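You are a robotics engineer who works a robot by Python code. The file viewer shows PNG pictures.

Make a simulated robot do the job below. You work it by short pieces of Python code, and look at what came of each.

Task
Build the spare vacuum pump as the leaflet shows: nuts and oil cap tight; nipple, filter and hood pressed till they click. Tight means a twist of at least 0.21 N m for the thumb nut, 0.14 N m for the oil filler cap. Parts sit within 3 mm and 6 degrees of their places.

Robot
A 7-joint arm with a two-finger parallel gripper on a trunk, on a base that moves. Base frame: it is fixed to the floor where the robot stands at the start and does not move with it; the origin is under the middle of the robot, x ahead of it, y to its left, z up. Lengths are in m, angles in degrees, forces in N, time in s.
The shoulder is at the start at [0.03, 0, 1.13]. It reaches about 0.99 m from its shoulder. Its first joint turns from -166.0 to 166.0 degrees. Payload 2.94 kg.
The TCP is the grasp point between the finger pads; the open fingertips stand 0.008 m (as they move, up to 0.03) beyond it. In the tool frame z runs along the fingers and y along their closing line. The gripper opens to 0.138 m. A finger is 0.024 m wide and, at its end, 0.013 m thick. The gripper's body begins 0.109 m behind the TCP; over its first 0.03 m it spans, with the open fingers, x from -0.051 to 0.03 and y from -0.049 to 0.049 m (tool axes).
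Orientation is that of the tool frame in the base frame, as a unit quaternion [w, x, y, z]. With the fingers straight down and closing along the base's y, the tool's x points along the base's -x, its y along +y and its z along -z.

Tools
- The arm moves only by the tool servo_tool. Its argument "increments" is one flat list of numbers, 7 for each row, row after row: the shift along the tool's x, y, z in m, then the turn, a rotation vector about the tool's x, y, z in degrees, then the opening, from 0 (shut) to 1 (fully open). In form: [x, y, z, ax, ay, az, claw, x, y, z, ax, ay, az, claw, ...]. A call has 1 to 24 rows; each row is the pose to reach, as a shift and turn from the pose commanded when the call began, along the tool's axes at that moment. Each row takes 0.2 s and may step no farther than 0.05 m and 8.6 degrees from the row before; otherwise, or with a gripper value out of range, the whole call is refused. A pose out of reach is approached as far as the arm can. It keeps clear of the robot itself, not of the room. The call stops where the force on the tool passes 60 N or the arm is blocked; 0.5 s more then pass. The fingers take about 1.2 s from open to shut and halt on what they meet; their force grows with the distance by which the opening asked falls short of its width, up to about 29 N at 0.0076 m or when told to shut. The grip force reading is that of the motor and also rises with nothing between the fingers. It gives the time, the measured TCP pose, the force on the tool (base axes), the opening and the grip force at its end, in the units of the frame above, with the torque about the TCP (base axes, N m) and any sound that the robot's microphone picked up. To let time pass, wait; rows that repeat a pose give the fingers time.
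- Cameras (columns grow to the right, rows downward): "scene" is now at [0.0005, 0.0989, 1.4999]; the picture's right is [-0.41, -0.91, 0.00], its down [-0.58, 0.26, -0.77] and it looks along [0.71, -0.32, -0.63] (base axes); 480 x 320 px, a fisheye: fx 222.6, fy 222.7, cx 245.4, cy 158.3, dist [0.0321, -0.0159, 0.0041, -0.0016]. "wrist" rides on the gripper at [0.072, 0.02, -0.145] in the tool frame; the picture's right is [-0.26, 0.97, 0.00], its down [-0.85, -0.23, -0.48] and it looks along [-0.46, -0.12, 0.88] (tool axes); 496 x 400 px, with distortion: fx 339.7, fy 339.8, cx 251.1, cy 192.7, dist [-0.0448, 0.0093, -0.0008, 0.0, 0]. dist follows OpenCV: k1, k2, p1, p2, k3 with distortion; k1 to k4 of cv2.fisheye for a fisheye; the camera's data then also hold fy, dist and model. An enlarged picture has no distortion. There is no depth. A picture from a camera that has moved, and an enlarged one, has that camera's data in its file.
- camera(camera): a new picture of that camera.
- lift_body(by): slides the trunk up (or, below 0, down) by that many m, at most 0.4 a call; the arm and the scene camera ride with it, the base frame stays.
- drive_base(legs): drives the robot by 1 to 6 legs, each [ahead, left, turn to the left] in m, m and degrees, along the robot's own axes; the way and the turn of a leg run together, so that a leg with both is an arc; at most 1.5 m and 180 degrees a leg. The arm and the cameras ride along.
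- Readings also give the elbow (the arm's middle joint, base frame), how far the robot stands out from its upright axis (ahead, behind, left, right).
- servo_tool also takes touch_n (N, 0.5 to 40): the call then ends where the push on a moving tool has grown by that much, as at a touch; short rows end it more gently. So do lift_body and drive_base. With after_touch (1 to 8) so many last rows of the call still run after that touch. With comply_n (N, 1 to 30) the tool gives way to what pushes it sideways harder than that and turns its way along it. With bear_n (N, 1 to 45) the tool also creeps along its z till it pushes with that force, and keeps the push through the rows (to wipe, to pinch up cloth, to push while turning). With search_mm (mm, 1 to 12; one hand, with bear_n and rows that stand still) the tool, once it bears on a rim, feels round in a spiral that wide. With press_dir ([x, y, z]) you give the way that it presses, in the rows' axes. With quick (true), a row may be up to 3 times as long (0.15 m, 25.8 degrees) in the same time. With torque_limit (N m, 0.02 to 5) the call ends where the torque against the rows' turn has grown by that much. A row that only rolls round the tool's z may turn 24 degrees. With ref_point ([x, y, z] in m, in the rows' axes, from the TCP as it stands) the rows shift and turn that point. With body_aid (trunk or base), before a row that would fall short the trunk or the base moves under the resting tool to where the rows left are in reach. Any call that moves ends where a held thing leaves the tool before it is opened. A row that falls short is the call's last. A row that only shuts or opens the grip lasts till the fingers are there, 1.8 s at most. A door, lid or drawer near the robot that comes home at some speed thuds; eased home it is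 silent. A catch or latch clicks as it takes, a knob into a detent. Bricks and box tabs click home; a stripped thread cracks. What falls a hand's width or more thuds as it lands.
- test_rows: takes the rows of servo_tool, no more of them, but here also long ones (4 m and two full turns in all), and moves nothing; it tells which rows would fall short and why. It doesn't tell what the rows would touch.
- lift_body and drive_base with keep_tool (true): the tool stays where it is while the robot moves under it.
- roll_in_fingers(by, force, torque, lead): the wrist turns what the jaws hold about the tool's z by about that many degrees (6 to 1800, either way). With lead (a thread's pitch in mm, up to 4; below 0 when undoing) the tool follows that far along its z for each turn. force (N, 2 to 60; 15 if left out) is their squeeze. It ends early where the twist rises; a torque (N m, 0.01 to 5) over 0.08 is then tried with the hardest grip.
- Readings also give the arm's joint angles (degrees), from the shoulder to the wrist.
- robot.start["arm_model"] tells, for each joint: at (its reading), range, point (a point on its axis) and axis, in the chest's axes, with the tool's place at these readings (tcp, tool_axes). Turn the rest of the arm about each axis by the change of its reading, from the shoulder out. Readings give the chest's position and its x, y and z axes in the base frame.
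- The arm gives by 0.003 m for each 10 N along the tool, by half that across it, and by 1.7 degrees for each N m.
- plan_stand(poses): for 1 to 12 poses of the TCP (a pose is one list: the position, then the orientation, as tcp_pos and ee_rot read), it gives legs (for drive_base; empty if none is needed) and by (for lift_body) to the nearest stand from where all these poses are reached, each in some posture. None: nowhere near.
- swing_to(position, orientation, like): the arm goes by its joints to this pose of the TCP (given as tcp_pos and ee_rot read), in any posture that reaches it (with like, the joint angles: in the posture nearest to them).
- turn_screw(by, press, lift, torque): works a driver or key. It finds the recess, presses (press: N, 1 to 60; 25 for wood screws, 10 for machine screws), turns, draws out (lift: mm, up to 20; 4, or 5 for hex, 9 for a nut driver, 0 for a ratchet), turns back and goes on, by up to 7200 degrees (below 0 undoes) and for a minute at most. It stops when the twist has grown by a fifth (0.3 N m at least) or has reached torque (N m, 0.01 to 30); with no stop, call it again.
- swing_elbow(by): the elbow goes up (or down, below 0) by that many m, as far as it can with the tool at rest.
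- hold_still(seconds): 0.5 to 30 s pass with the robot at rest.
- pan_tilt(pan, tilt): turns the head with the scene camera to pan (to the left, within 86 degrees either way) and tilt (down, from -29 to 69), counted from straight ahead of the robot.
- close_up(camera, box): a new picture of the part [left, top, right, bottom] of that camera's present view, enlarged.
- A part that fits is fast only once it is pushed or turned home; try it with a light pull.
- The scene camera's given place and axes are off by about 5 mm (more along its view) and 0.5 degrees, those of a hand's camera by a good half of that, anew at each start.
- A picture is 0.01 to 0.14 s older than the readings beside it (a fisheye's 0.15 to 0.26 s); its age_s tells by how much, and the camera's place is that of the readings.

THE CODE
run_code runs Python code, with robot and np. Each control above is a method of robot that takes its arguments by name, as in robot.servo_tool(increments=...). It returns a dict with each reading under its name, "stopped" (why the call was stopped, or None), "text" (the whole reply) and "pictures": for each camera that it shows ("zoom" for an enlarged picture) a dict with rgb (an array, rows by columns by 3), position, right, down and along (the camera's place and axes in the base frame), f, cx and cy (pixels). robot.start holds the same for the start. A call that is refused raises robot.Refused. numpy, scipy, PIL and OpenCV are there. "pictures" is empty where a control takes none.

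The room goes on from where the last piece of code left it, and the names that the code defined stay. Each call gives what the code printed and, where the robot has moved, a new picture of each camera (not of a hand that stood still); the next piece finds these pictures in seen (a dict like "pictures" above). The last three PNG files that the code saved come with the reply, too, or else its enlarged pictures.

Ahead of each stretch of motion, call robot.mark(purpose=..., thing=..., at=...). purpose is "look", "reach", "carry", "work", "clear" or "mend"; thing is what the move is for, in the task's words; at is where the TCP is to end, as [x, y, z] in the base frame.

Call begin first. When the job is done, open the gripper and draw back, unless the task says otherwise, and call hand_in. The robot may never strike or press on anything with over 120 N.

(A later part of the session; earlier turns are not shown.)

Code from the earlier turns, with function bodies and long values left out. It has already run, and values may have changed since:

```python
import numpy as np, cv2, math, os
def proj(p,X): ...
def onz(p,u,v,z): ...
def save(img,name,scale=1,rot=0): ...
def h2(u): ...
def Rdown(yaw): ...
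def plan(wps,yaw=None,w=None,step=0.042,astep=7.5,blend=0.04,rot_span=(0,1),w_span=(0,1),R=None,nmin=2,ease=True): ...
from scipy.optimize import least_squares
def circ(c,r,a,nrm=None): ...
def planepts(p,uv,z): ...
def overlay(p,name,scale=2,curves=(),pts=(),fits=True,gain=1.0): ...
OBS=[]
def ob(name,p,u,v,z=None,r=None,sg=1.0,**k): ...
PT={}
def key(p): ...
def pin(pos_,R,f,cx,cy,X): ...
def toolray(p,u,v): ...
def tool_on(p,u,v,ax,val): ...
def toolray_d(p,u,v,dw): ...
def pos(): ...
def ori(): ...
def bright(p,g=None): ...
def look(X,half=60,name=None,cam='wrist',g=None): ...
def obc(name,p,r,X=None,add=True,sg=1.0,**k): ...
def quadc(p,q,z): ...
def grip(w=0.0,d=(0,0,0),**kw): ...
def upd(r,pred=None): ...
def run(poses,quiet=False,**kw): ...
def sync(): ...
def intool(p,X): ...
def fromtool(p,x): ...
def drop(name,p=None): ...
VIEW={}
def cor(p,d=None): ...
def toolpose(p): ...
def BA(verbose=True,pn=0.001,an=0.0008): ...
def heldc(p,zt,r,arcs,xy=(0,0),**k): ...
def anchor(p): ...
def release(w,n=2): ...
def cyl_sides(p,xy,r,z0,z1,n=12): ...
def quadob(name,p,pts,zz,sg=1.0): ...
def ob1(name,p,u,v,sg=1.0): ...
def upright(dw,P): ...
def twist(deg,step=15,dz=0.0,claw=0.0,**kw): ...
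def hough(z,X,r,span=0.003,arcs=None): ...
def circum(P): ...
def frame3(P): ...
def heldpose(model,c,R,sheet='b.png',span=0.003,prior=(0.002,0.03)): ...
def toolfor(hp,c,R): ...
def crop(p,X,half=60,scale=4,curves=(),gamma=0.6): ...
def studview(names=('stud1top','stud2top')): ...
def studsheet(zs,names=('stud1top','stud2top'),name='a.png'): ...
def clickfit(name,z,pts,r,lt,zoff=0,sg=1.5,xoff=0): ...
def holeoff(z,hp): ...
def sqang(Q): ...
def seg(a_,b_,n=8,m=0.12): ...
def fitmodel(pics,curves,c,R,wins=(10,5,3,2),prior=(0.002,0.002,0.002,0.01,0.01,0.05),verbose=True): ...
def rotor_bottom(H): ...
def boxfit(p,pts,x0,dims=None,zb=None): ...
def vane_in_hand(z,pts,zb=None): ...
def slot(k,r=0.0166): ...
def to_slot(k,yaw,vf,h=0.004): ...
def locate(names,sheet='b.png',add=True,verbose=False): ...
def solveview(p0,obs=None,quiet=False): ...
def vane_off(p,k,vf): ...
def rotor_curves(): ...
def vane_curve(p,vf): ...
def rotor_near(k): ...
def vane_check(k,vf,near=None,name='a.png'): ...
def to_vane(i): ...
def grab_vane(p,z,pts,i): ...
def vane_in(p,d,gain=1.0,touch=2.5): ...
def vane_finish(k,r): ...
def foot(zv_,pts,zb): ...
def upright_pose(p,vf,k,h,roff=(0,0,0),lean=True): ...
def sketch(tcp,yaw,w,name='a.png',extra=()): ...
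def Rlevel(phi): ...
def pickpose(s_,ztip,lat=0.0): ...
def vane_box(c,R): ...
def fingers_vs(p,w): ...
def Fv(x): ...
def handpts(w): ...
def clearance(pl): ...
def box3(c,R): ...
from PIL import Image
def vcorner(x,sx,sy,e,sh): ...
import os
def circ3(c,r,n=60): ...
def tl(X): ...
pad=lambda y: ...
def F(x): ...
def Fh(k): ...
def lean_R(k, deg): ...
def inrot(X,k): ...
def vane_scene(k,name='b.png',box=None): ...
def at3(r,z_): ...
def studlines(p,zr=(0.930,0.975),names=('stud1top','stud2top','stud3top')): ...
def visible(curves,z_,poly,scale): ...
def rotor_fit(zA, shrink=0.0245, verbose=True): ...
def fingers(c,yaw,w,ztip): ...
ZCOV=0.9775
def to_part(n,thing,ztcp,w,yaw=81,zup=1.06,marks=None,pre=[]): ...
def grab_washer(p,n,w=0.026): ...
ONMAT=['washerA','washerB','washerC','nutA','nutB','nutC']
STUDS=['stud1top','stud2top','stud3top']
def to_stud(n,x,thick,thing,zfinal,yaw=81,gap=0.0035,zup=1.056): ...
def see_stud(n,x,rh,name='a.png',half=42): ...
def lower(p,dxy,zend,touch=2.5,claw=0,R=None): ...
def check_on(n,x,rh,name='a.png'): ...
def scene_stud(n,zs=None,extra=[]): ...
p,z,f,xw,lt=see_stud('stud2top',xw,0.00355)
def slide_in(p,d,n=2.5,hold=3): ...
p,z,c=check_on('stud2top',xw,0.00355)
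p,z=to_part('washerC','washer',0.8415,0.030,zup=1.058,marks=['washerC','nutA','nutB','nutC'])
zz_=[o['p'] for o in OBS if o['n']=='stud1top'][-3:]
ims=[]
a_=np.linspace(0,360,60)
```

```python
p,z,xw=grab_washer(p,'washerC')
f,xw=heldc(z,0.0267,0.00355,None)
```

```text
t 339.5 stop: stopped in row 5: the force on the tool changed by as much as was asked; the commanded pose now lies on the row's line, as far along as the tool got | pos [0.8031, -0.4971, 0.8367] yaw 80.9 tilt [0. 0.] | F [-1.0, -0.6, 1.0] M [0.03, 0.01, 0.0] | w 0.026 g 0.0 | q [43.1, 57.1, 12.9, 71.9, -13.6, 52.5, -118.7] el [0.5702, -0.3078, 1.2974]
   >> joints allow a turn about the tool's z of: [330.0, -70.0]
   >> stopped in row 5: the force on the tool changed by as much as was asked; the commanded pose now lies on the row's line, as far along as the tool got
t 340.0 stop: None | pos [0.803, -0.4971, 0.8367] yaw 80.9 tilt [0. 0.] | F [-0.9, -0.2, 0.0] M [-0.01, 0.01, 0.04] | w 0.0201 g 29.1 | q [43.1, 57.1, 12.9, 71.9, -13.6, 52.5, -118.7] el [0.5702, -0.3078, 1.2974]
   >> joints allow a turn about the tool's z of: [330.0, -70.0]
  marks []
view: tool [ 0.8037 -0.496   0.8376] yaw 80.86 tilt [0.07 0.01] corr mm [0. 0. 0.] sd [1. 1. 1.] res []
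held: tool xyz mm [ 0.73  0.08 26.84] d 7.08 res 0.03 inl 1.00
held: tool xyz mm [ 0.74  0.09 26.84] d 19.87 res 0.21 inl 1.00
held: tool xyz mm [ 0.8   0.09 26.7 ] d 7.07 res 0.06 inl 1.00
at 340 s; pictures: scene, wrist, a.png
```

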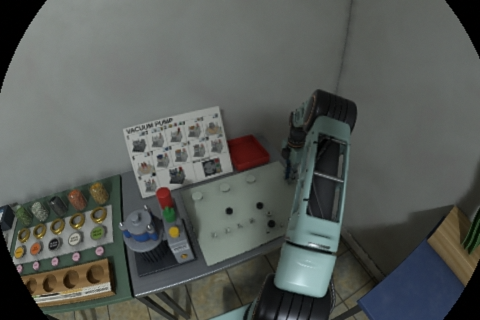

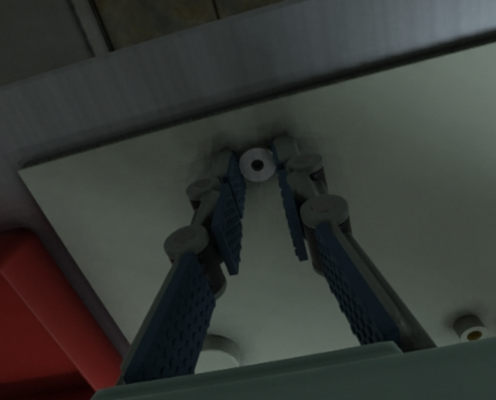

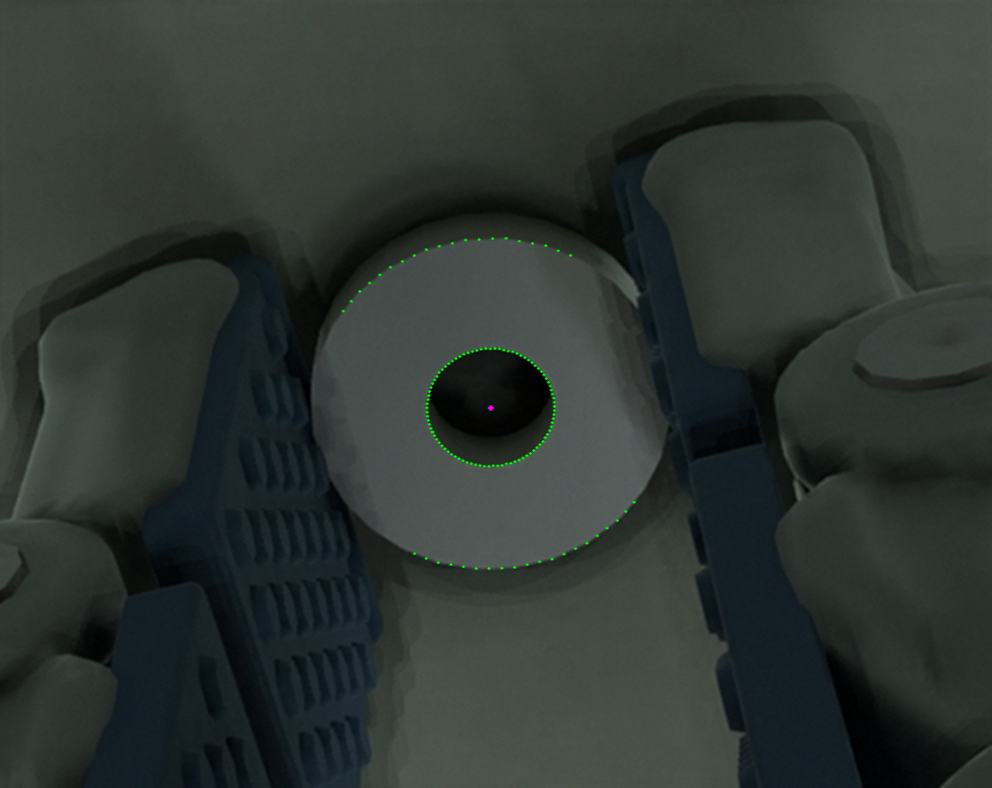

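```python
ONMAT.remove('washerC')
r=to_stud('stud3top',xw,0.004,'washer',1.008,gap=0.003)
p,z,f,xw,lt=see_stud('stud3top',xw,0.00355)
ims=[]
for n in STUDS[:2]:
    X=PT[n]; q=look(X-[0,0,0.01],42)
    overlay(q,'t.png',gain=1.2,curves=[circ([X[0],X[1],0.9815],0.010,a_),circ([X[0],X[1],0.9775],0.010,a_),circ(X,0.002,a_)]); ims.append(np.array(Image.open('t.png').resize((700,556))))
save(np.hstack(ims),'c.png'); os.remove('t.png')
```

```text
t 344.8 stop: None | pos [0.8141, 0.1641, 1.0255] yaw 80.9 tilt [0. 0.] | F [0.1, -0.5, -0.5] M [-0.02, -0.03, -0.01] | w 0.0201 g 28.5 | q [-12.6, 25.9, 31.4, 97.4, -15.1, 60.9, -42.1] el [0.5567, -0.0295, 1.4398]
   >> joints allow a turn about the tool's z of: [270.0, -160.0]
  marks ['stud2top']
view: tool [0.8144 0.1648 1.0272] yaw 80.97 tilt [0.15 0.04] corr mm [-0.11 -0.05 -0.07] sd [0.34 0.46 0.85] res [0.]
held: tool xyz mm [ 0.75  0.11 26.7 ] d 7.11 res 0.02 inl 1.00
hole - stud mm [-1.63  0.03  6.61]
at 345 s; pictures: scene, wrist, s.png, a.png, c.png
```

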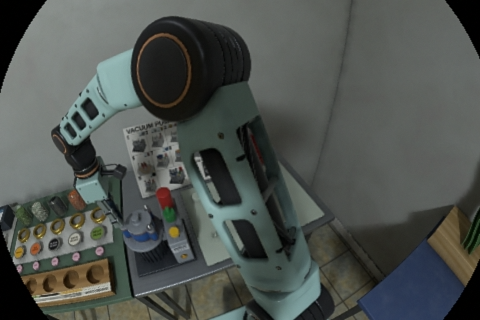

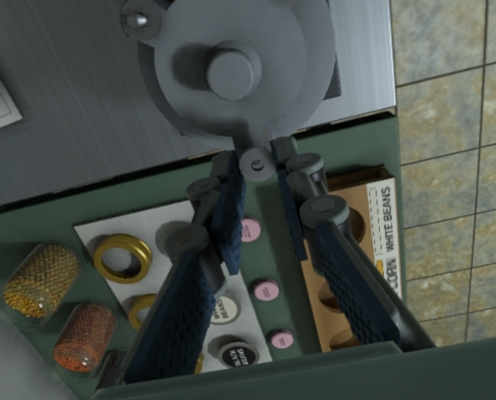

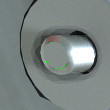

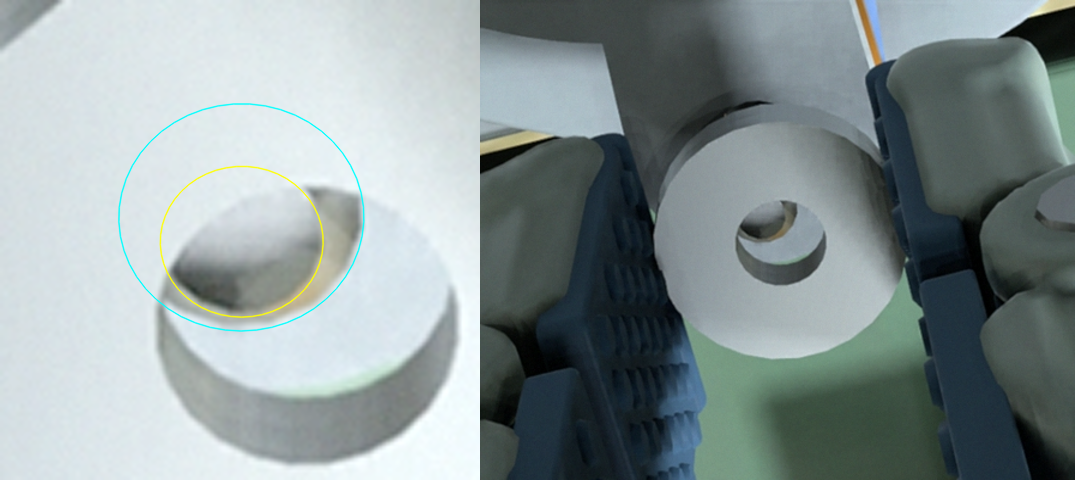

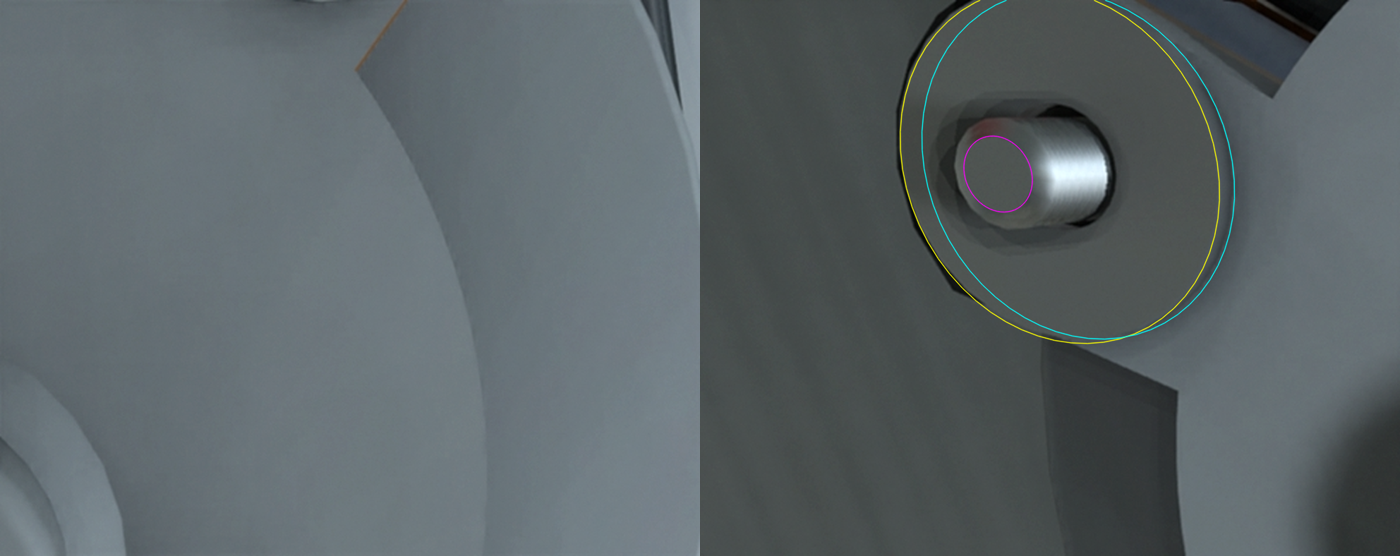

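```python
r=lower(p,(0.0009,0.0001),ZCOV+0.004+xw[2])
p,z,c=check_on('stud3top',xw,0.00355)
```

```text
t 346.1 stop: stopped in row 4: the force on the tool changed by as much as was asked; the commanded pose now lies on the row's line, as far along as the tool got | pos [0.8141, 0.1655, 1.0245] yaw 80.9 tilt [0. 0.] | F [-0.4, -1.2, -1.3] M [0.0, 0.03, 0.01] | w 0.0201 g 29.4 | q [-12.7, 26.1, 31.3, 97.4, -15.2, 60.7, -42.1] el [0.5587, -0.0286, 1.4428]
   >> joints allow a turn about the tool's z of: [270.0, -160.0]
   >> stopped in row 4: the force on the tool changed by as much as was asked; the commanded pose now lies on the row's line, as far along as the tool got
  marks ['stud2top', 'stud3top']
view: tool [0.8149 0.1649 1.0249] yaw 80.96 tilt [0.12 0.06] corr mm [ 0.06 -0.08  1.39] sd [0.15 0.16 0.15] res [0.2 0.2]
hole - stud mm [-1.18  0.09  4.32] top z 0.9982
at 346 s; pictures: scene, wrist, s.png, a.png, b.png
```

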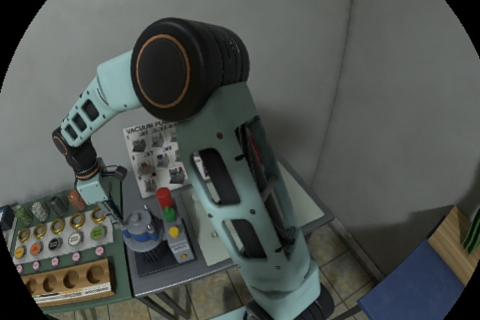

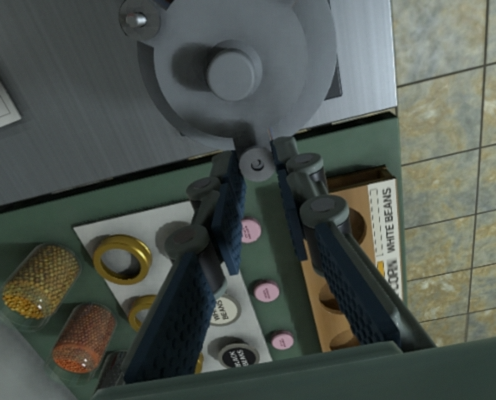

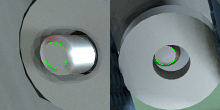

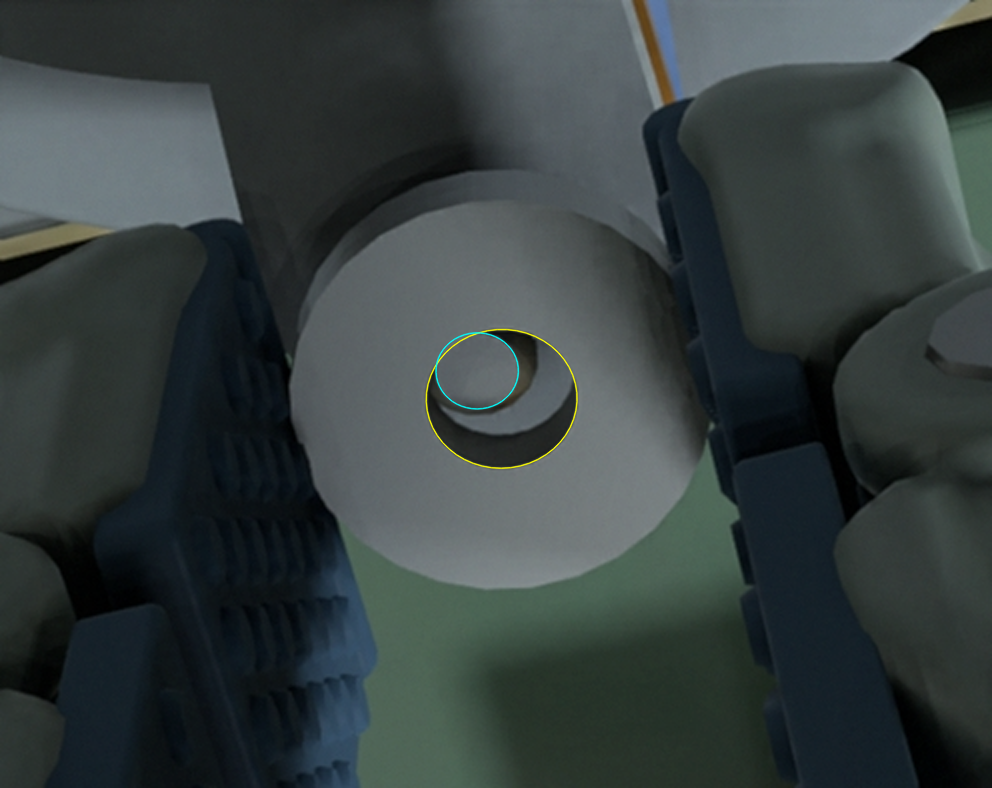

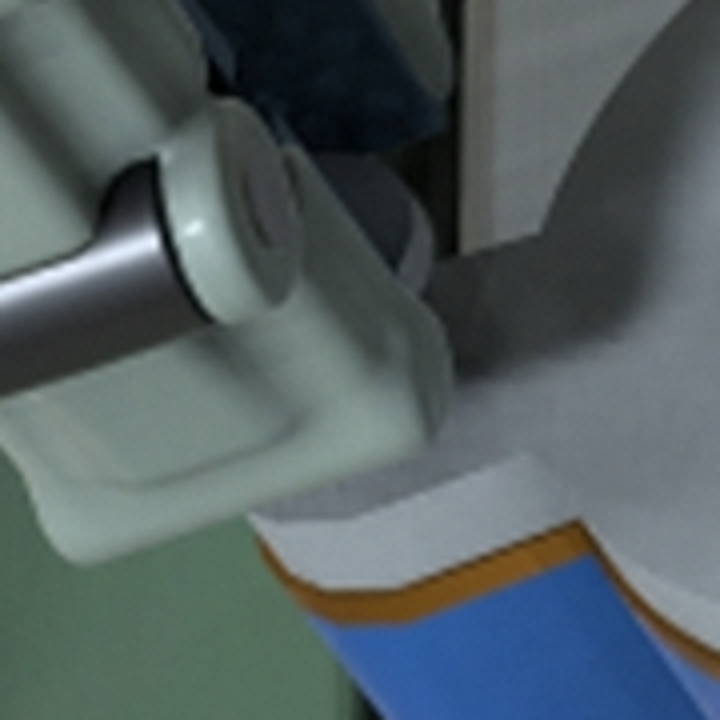

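```python
anchor(p); b=pos(); dd=np.array([0.00095,0.0,0])
r=run([(b+dd*f,ori(),0) for f in [0.5,0.9]+[1.0]*7],bear_n=2.5)
p,z,c=check_on('stud3top',xw,0.00355)
```

```text
t 348.2 stop: None | pos [0.8151, 0.166, 1.016] yaw 80.9 tilt [0. 0.] | F [0.5, 0.0, -0.1] M [0.0, 0.01, -0.02] | w 0.0201 g 29.2 | q [-12.9, 26.9, 31.1, 98.0, -15.7, 59.5, -41.7] el [0.5624, -0.0283, 1.436]
   >> mean force: [0.21, 0.03, -0.19]
   >> joints allow a turn about the tool's z of: [270.0, -160.0]
  marks ['stud2top', 'stud3top']
view: tool [0.8146 0.1639 1.0197] yaw 83.14 tilt [ 1.15 -0.46] corr mm [ 1.54 -0.39 -3.21] sd [0.23 0.17 0.21] res [1.8 2.9]
hole - stud mm [-0.96 -1.11 -0.87] top z 0.9930
at 348 s; pictures: scene, wrist, s.png, a.png, b.png
```

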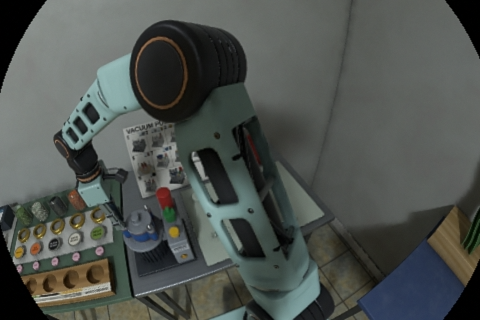

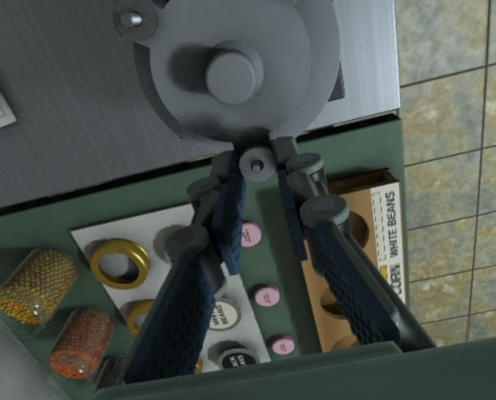

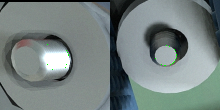

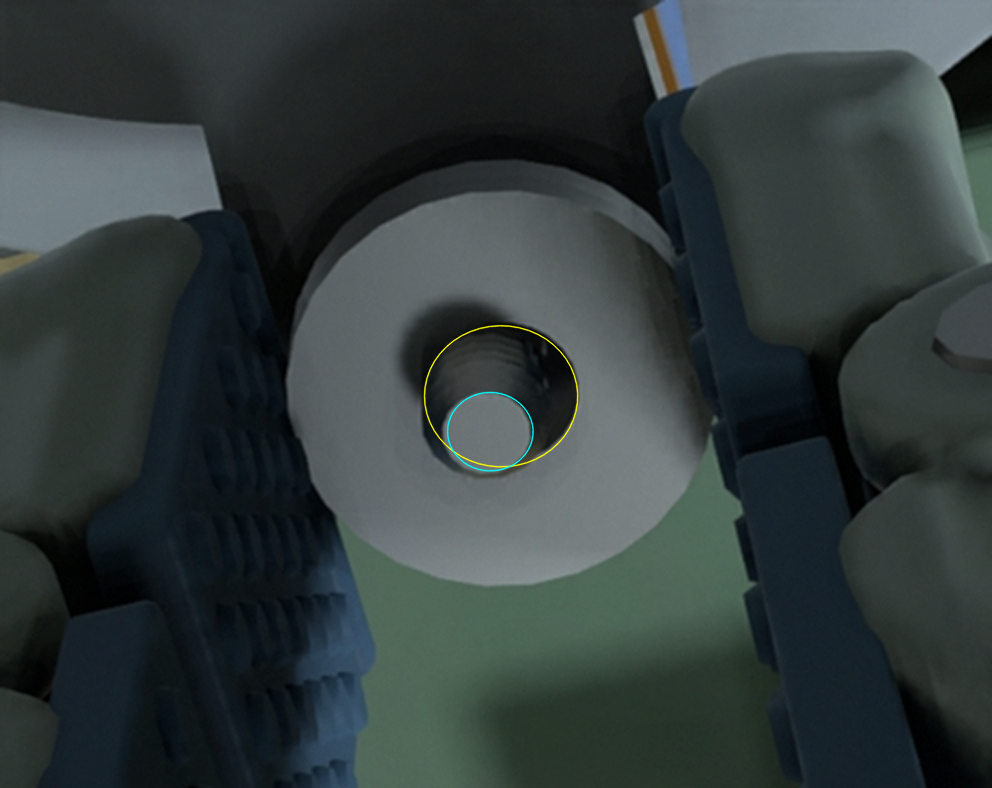

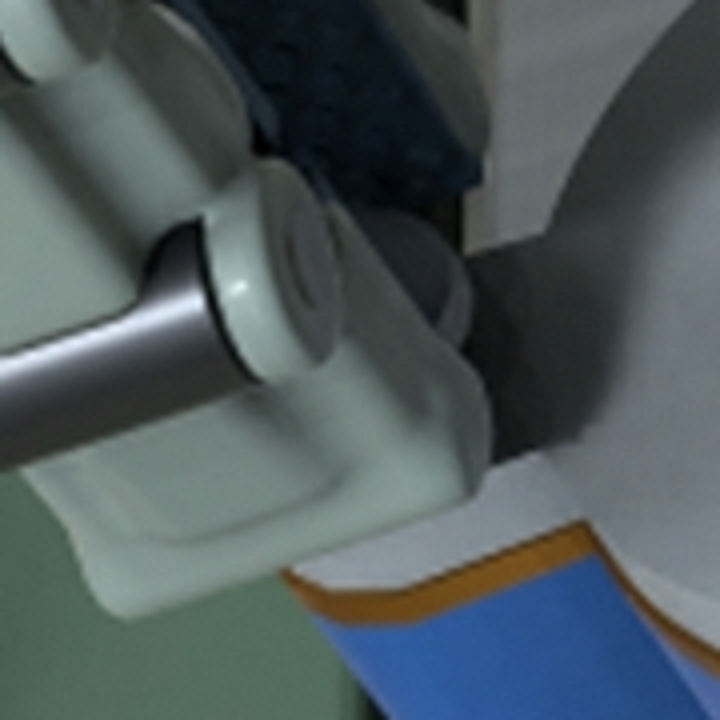

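```python
OBS[:]=[o for o in OBS if key(o['p'])!=key(p)]; VIEW.pop(key(p),None)
p=locate(['stud3top'],sheet='b.png',verbose=True); c=fromtool(p,xw); print(np.round((c-PT['stud3top'])*1e3,2),c)
```

```text
stud3top d 4.01 inl 1.00 sc 1.00 dxy [1.57 0.38] 
  marks ['stud3top']
view: tool [0.8153 0.1648 1.0167] yaw 80.93 tilt [0.09 0.01] corr mm [ 1.25 -0.89 -0.08] sd [0.16 0.17 1.  ] res [0.1]
[-0.79  0.02 -3.84] [0.8151 0.1641 0.99  ]
at 348 s; pictures: b.png
```

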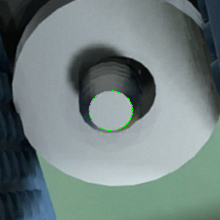

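```python
anchor(p); b=pos()+[0.0007,0.0001,0]
r=run([([b[0],b[1],b[2]-q],ori(),0) for q in (0.001,0.0035,0.006,0.0075,0.009,0.0105)],touch_n=2.5)
STUDS_=STUDS; STUDS=['stud3top']
p,z,c=check_on('stud3top',xw,0.00355); STUDS=STUDS_
```

```text
t 349.6 stop: stopped in row 4: the force on the tool changed by as much as was asked; the commanded pose now lies on the row's line, as far along as the tool got | pos [0.8161, 0.1665, 1.0113] yaw 80.9 tilt [0. 0.] | F [0.4, -0.2, 0.6] M [0.02, -0.02, 0.01] | w 0.0201 g 29.0 | q [-13.1, 27.3, 30.9, 98.1, -16.0, 58.9, -41.5] el [0.566, -0.0292, 1.4356]
   >> joints allow a turn about the tool's z of: [270.0, -160.0]
   >> stopped in row 4: the force on the tool changed by as much as was asked; the commanded pose now lies on the row's line, as far along as the tool got
  marks ['stud3top']
view: tool [0.816  0.1653 1.0115] yaw 80.95 tilt [0.1  0.05] corr mm [-0.45 -1.36 -0.07] sd [0.15 0.17 1.  ] res [0.1]
hole - stud mm [-0.03  0.48 -9.02] top z 0.9848
at 350 s; pictures: scene, wrist, s.png, a.png, b.png
```

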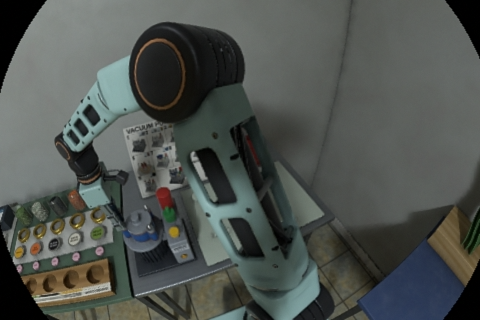

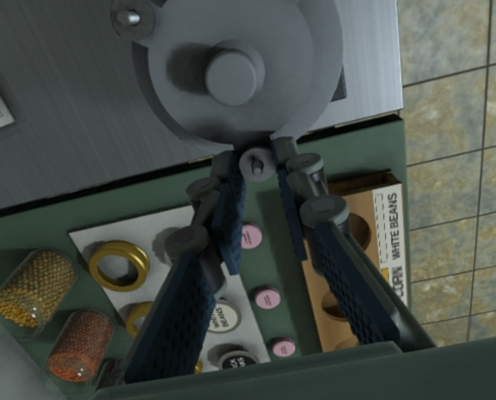

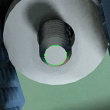

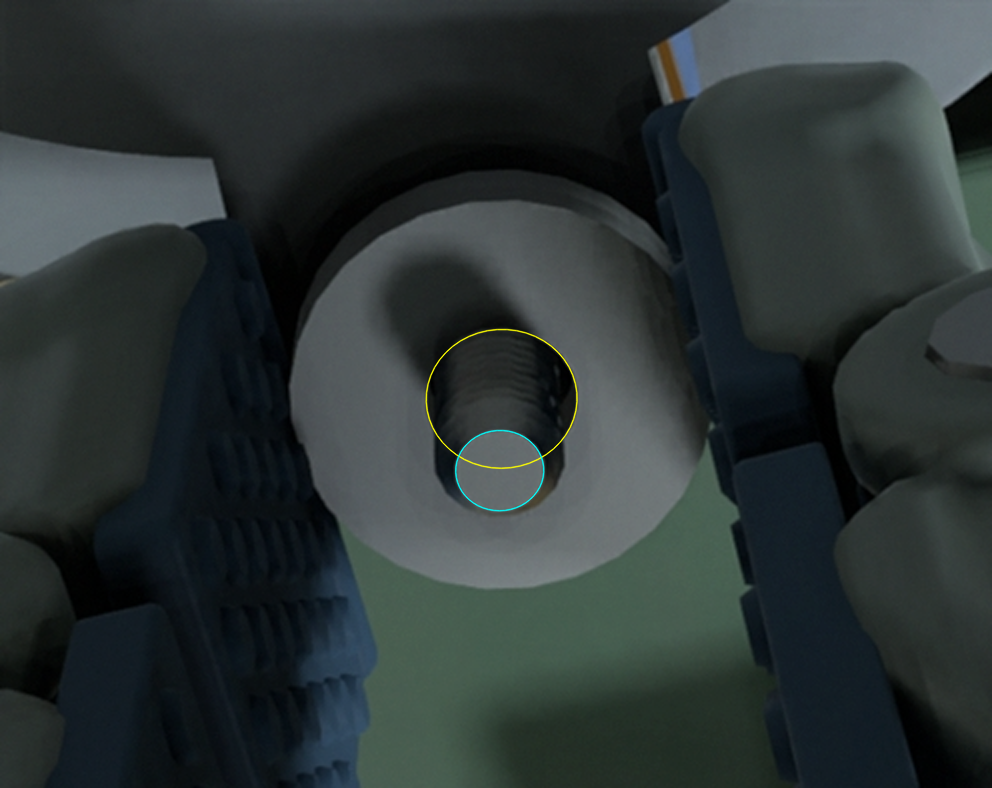

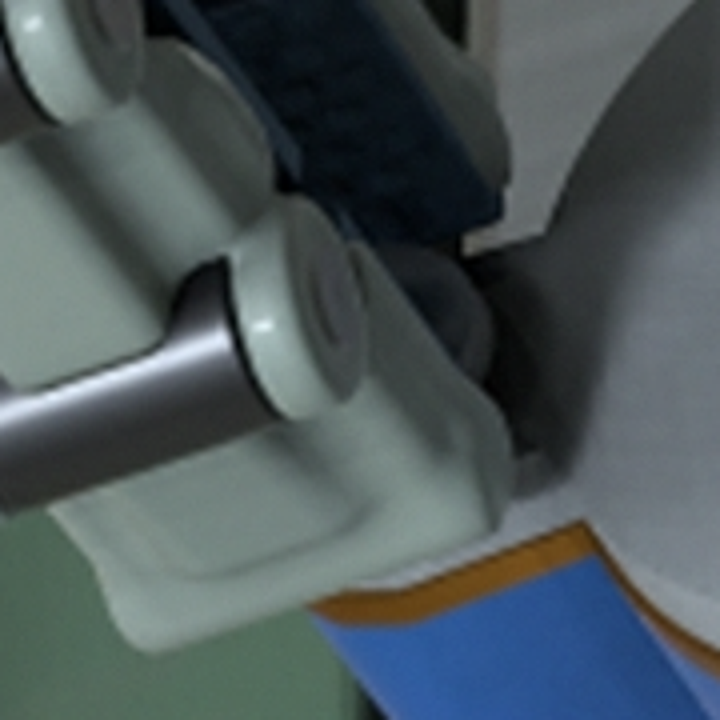

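```python
r=slide_in(p,np.array([0.0,0.00055]))
STUDS=['stud3top']
p,z,c=check_on('stud3top',xw,0.00355); STUDS=STUDS_
```

```text
t 350.9 stop: None | pos [0.8165, 0.1662, 1.0113] yaw 80.9 tilt [0. 0.] | F [0.1, 0.7, 1.5] M [0.02, 0.04, 0.01] | w 0.0201 g 28.3 | q [-13.0, 27.4, 30.9, 98.0, -16.0, 59.0, -41.6] el [0.566, -0.0292, 1.4356]
   >> mean force: [-1.19, 0.11, 1.92]
   >> joints allow a turn about the tool's z of: [270.0, -160.0]
  marks ['stud3top']
view: tool [0.8165 0.1649 1.0115] yaw 80.96 tilt [0.06 0.08] corr mm [-0.49 -1.37 -0.07] sd [0.15 0.17 1.  ] res [0.1]
hole - stud mm [ 0.39  0.15 -9.02] top z 0.9848
at 351 s; pictures: scene, wrist, s.png, a.png, b.png
```

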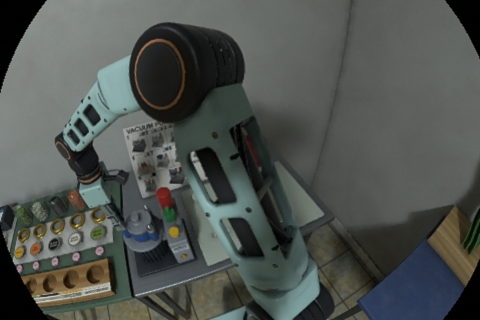

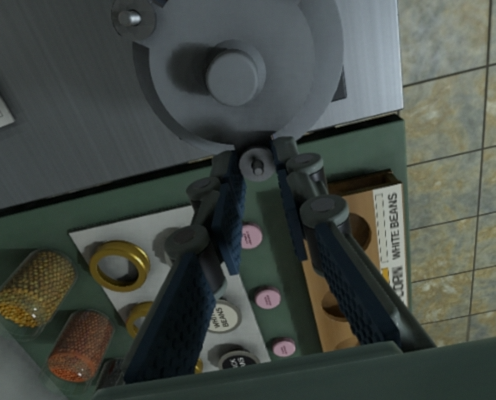

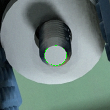

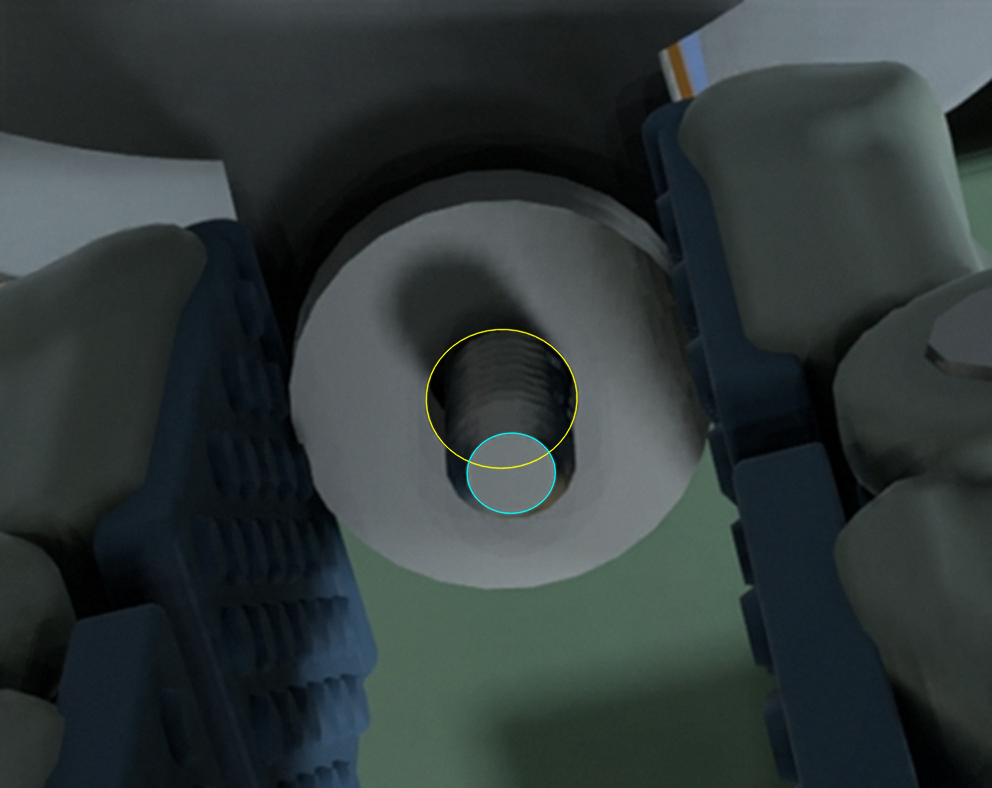

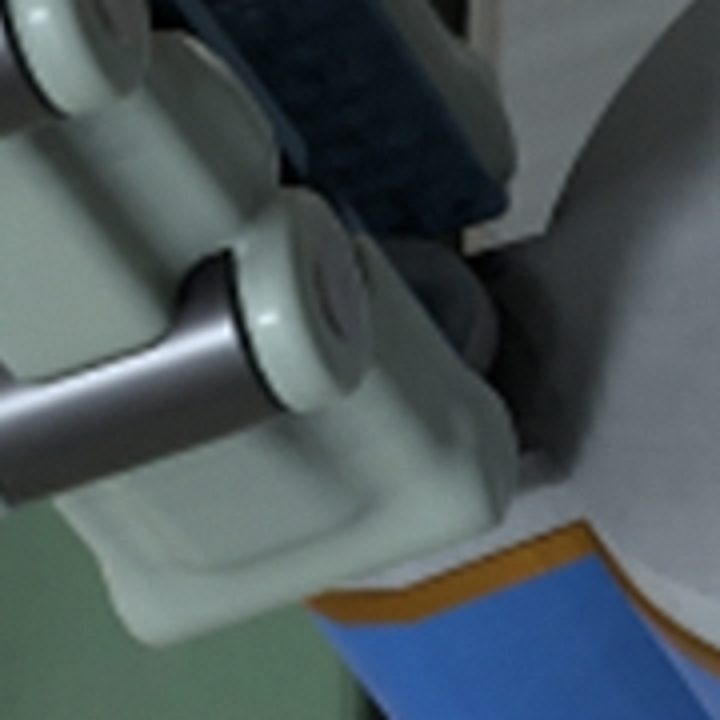

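```python
r=slide_in(p,np.array([0.0006,0.0004]))
STUDS=['stud3top']
p,z,c=check_on('stud3top',xw,0.00355); STUDS=STUDS_
```

```text
t 352.3 stop: None | pos [0.8161, 0.1644, 1.0088] yaw 80.9 tilt [0.17 0.15] | F [0.4, -0.9, 4.7] M [0.08, 0.02, 0.02] | w 0.0201 g 28.9 | q [-13.0, 27.4, 30.8, 98.5, -16.1, 58.4, -41.6] el [0.566, -0.0292, 1.4356]
   >> mean force: [0.04, -0.34, 1.37]
   >> joints allow a turn about the tool's z of: [270.0, -160.0]
  marks ['stud3top']
view: tool [0.816  0.1644 1.0077] yaw 80.91 tilt [0.22 0.03] corr mm [ 1.41  0.01 -0.02] sd [0.15 0.16 1.  ] res [0.1]
hole - stud mm [ -0.    -0.41 -12.87] top z 0.9810
at 352 s; pictures: scene, wrist, s.png, a.png, b.png
```

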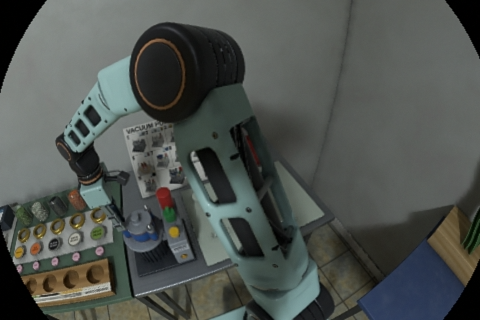

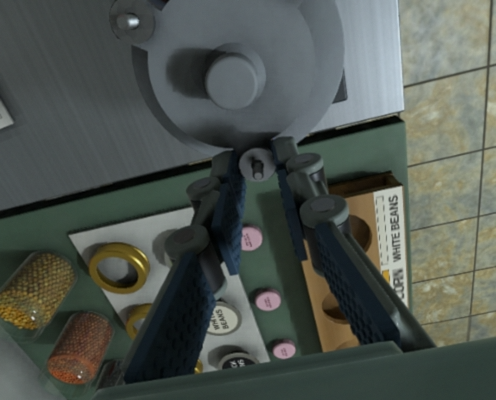

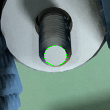

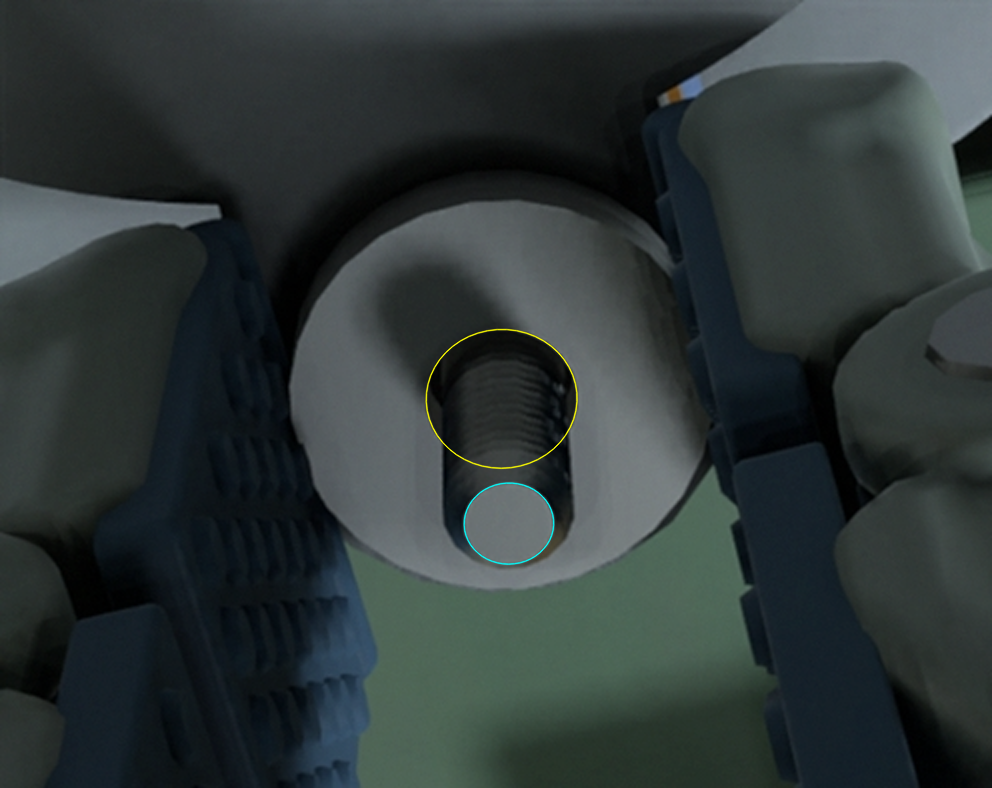

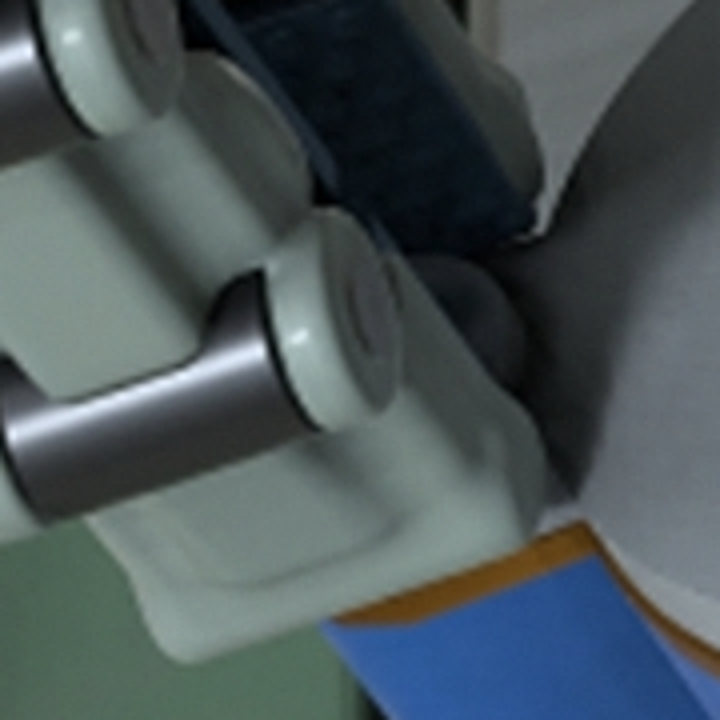

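```python
anchor(p); robot.mark(purpose='clear',thing='washer',at=list(pos()+[0,0,0.045]))
r=grip(0.030)
p,z=to_part('nutA','thumb nut',0.843,0.042,zup=1.058,marks=['nutA','nutB','nutC'])
save(np.hstack([scene_stud(n,extra=[(0.9815,0.010),(0.9775,0.010)]) for n in STUDS]),'c.png')
```

```text
t 353.3 stop: None | pos [0.816, 0.1644, 1.0088] yaw 80.9 tilt [0. 0.] | F [-0.4, -1.7, 0.2] M [0.0, -0.03, -0.01] | w 0.0296 g 0.0 | q [-13.0, 27.4, 30.8, 98.5, -16.0, 58.5, -41.6] el [0.566, -0.0292, 1.4356]
   >> mean force: [0.45, -0.04, 0.08]
   >> joints allow a turn about the tool's z of: [270.0, -160.0]
t 356.7 stop: None | pos [0.8023, -0.1961, 0.8437] yaw 81.1 tilt [0. 0.] | F [-1.1, 0.6, 0.3] M [0.02, 0.04, -0.01] | w 0.0419 g 0.0 | q [20.4, 37.5, 14.9, 112.5, -17.1, 32.2, -85.0] el [0.5893, -0.1719, 1.3936]
   >> joints allow a turn about the tool's z of: [320.0, -120.0]
  marks ['nutA']
view: tool [ 0.8025 -0.197   0.8436] yaw 81.06 tilt [-0.08  0.12] corr mm [-0.54 -0.6  -0.02] sd [0.16 0.17 1.  ] res [0.]
part in tool [-2.49 -0.47 20.96]
at 357 s; pictures: scene, wrist, b.png, a.png, c.png
```

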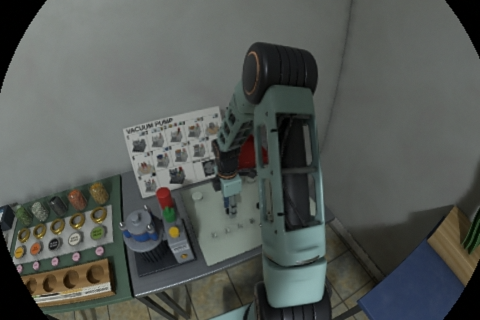

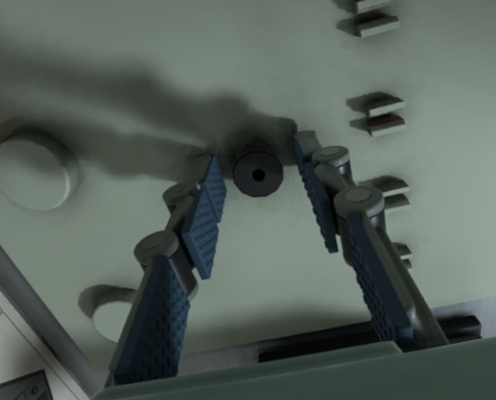

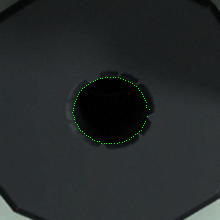

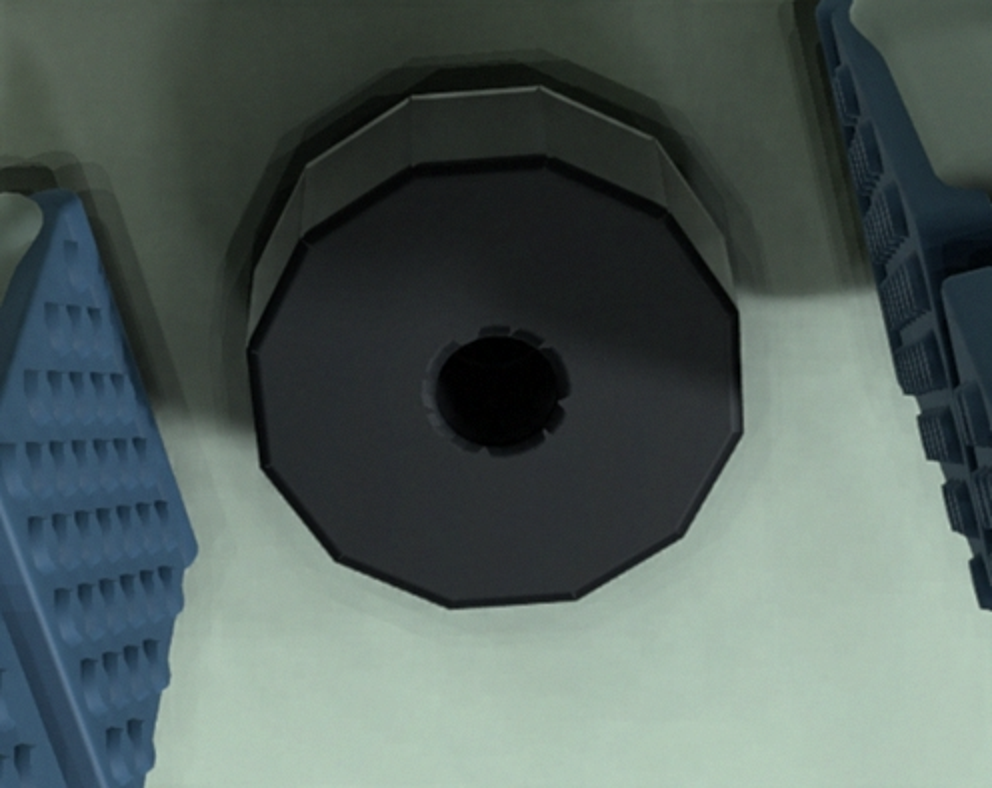

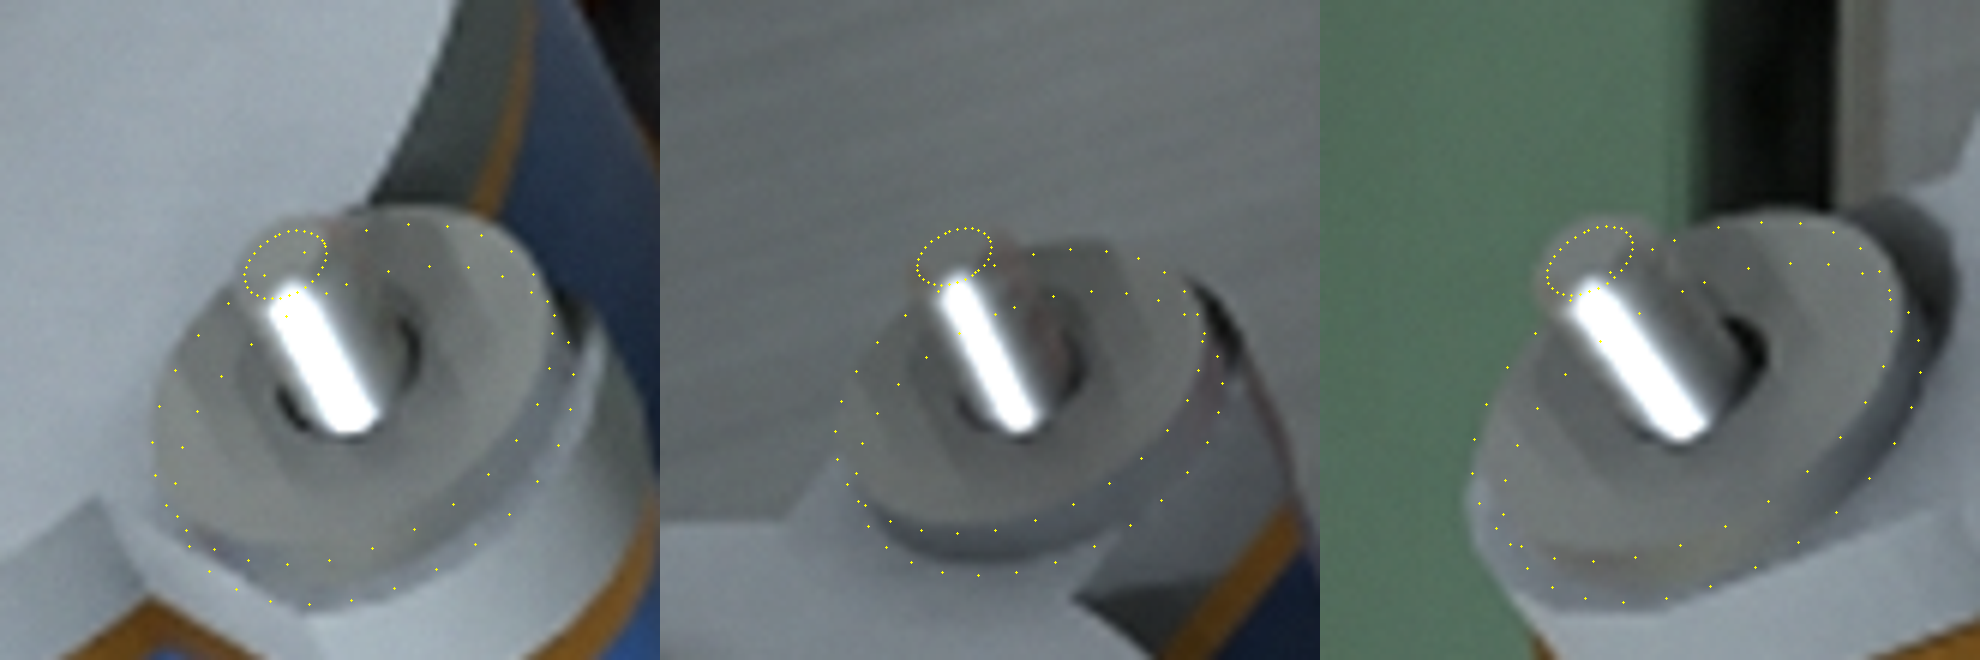

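```python
top=[(412,166),(548,155),(668,212),(738,310),(743,432),(683,537),(578,600),(450,609),(335,558),(261,466),(248,352),(303,240)]
bot={0:(412,97),1:(540,87),2:(656,137),11:(305,165)}
def fit12(z,top,zt):
    Q=np.array([onz(cor(z),h2(u),h2(v),zt)[:2] for u,v in top]); c=Q.mean(0); d=Q-c
    a=np.degrees(np.angle(np.mean(np.exp(12j*np.arctan2(d[:,1],d[:,0]))))/12); return c,np.linalg.norm(d,axis=1).mean(),a,Q
c12,r12,a12,Q=fit12(z,top,0.8222); print(c12,r12*2e3,'corner at',a12)
for k,(u,v) in bot.items():
    s_=least_squares(lambda h:proj(cor(z),np.r_[Q[k],h[0]])[0]-[h2(u),h2(v)],[0.81],x_scale=1e-3); print(k,s_.x,s_.fun)
zs3=look(PT['nutA'],18,None,cam='scene')
q=[o['p'] for o in OBS if o['n']=='nutB']; print(len(q))
q=sorted(q,key=lambda w:-np.linalg.norm((PT['nutB']-w['position'])[:2])/np.linalg.norm(PT['nutB']-w['position']))[0]
X=PT['nutB']; overlay(q,'c.png',gain=1.8,curves=[circ([X[0],X[1],zz],0.0137,a_) for zz in (0.8222,0.8068)])
```

```text
[ 0.8034 -0.1945] 27.87683418639161 corner at -4.325418969978526
0 [0.8116] [0.3115 0.0028]
1 [0.8116] [ 0.8832 -0.0808]
2 [0.8109] [-0.4695  0.0812]
11 [0.8112] [2.1495 0.1814]
13
at 357 s; pictures: c.png
```

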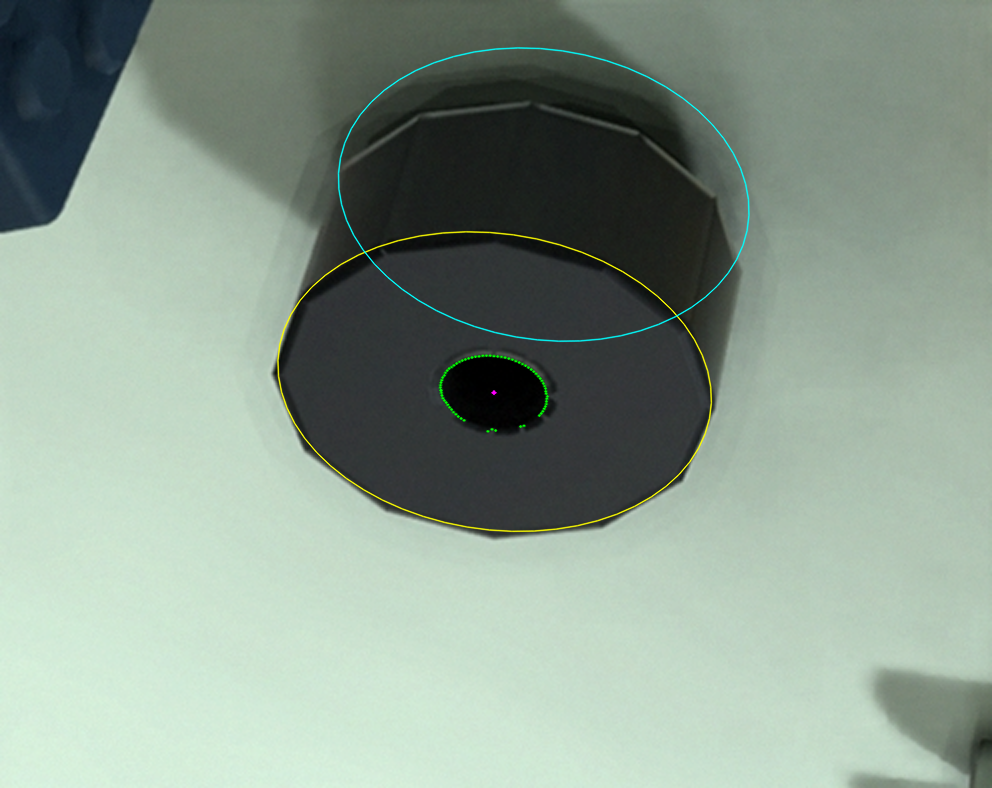

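```python
def grab_nut(p,c12,yaw):
    anchor(p); tg=np.array([c12[0],c12[1],0.8415]); R=Rdown(yaw)
    r=run(plan([tg],R=R,w=0.033,nmin=2,ease=False)+[(tg,R,0)])
    p=sync(); z=look([c12[0],c12[1],0.8227],50); zt=toolpose(p)[0][2]-0.8227
    f,x=heldc(z,zt,0.0033,None); overlay(z,'a.png',gain=1.8); return p,z,x
p,z,xn=grab_nut(p,c12,70.7)
```

```text
t 358.0 stop: None | pos [0.8046, -0.1934, 0.8415] yaw 70.9 tilt [-0.28 -0.2 ] | F [-0.3, -0.6, -1.1] M [0.02, 0.0, 0.01] | w 0.0267 g 28.8 | q [17.5, 37.5, 12.1, 112.3, -14.6, 31.9, -76.3] el [0.5994, -0.1633, 1.3952]
   >> joints allow a turn about the tool's z of: [310.0, -130.0]
held: tool xyz mm [ 0.2   0.06 19.21] d 7.36 res 0.47 inl 0.78
at 358 s; pictures: scene, wrist, a.png
```

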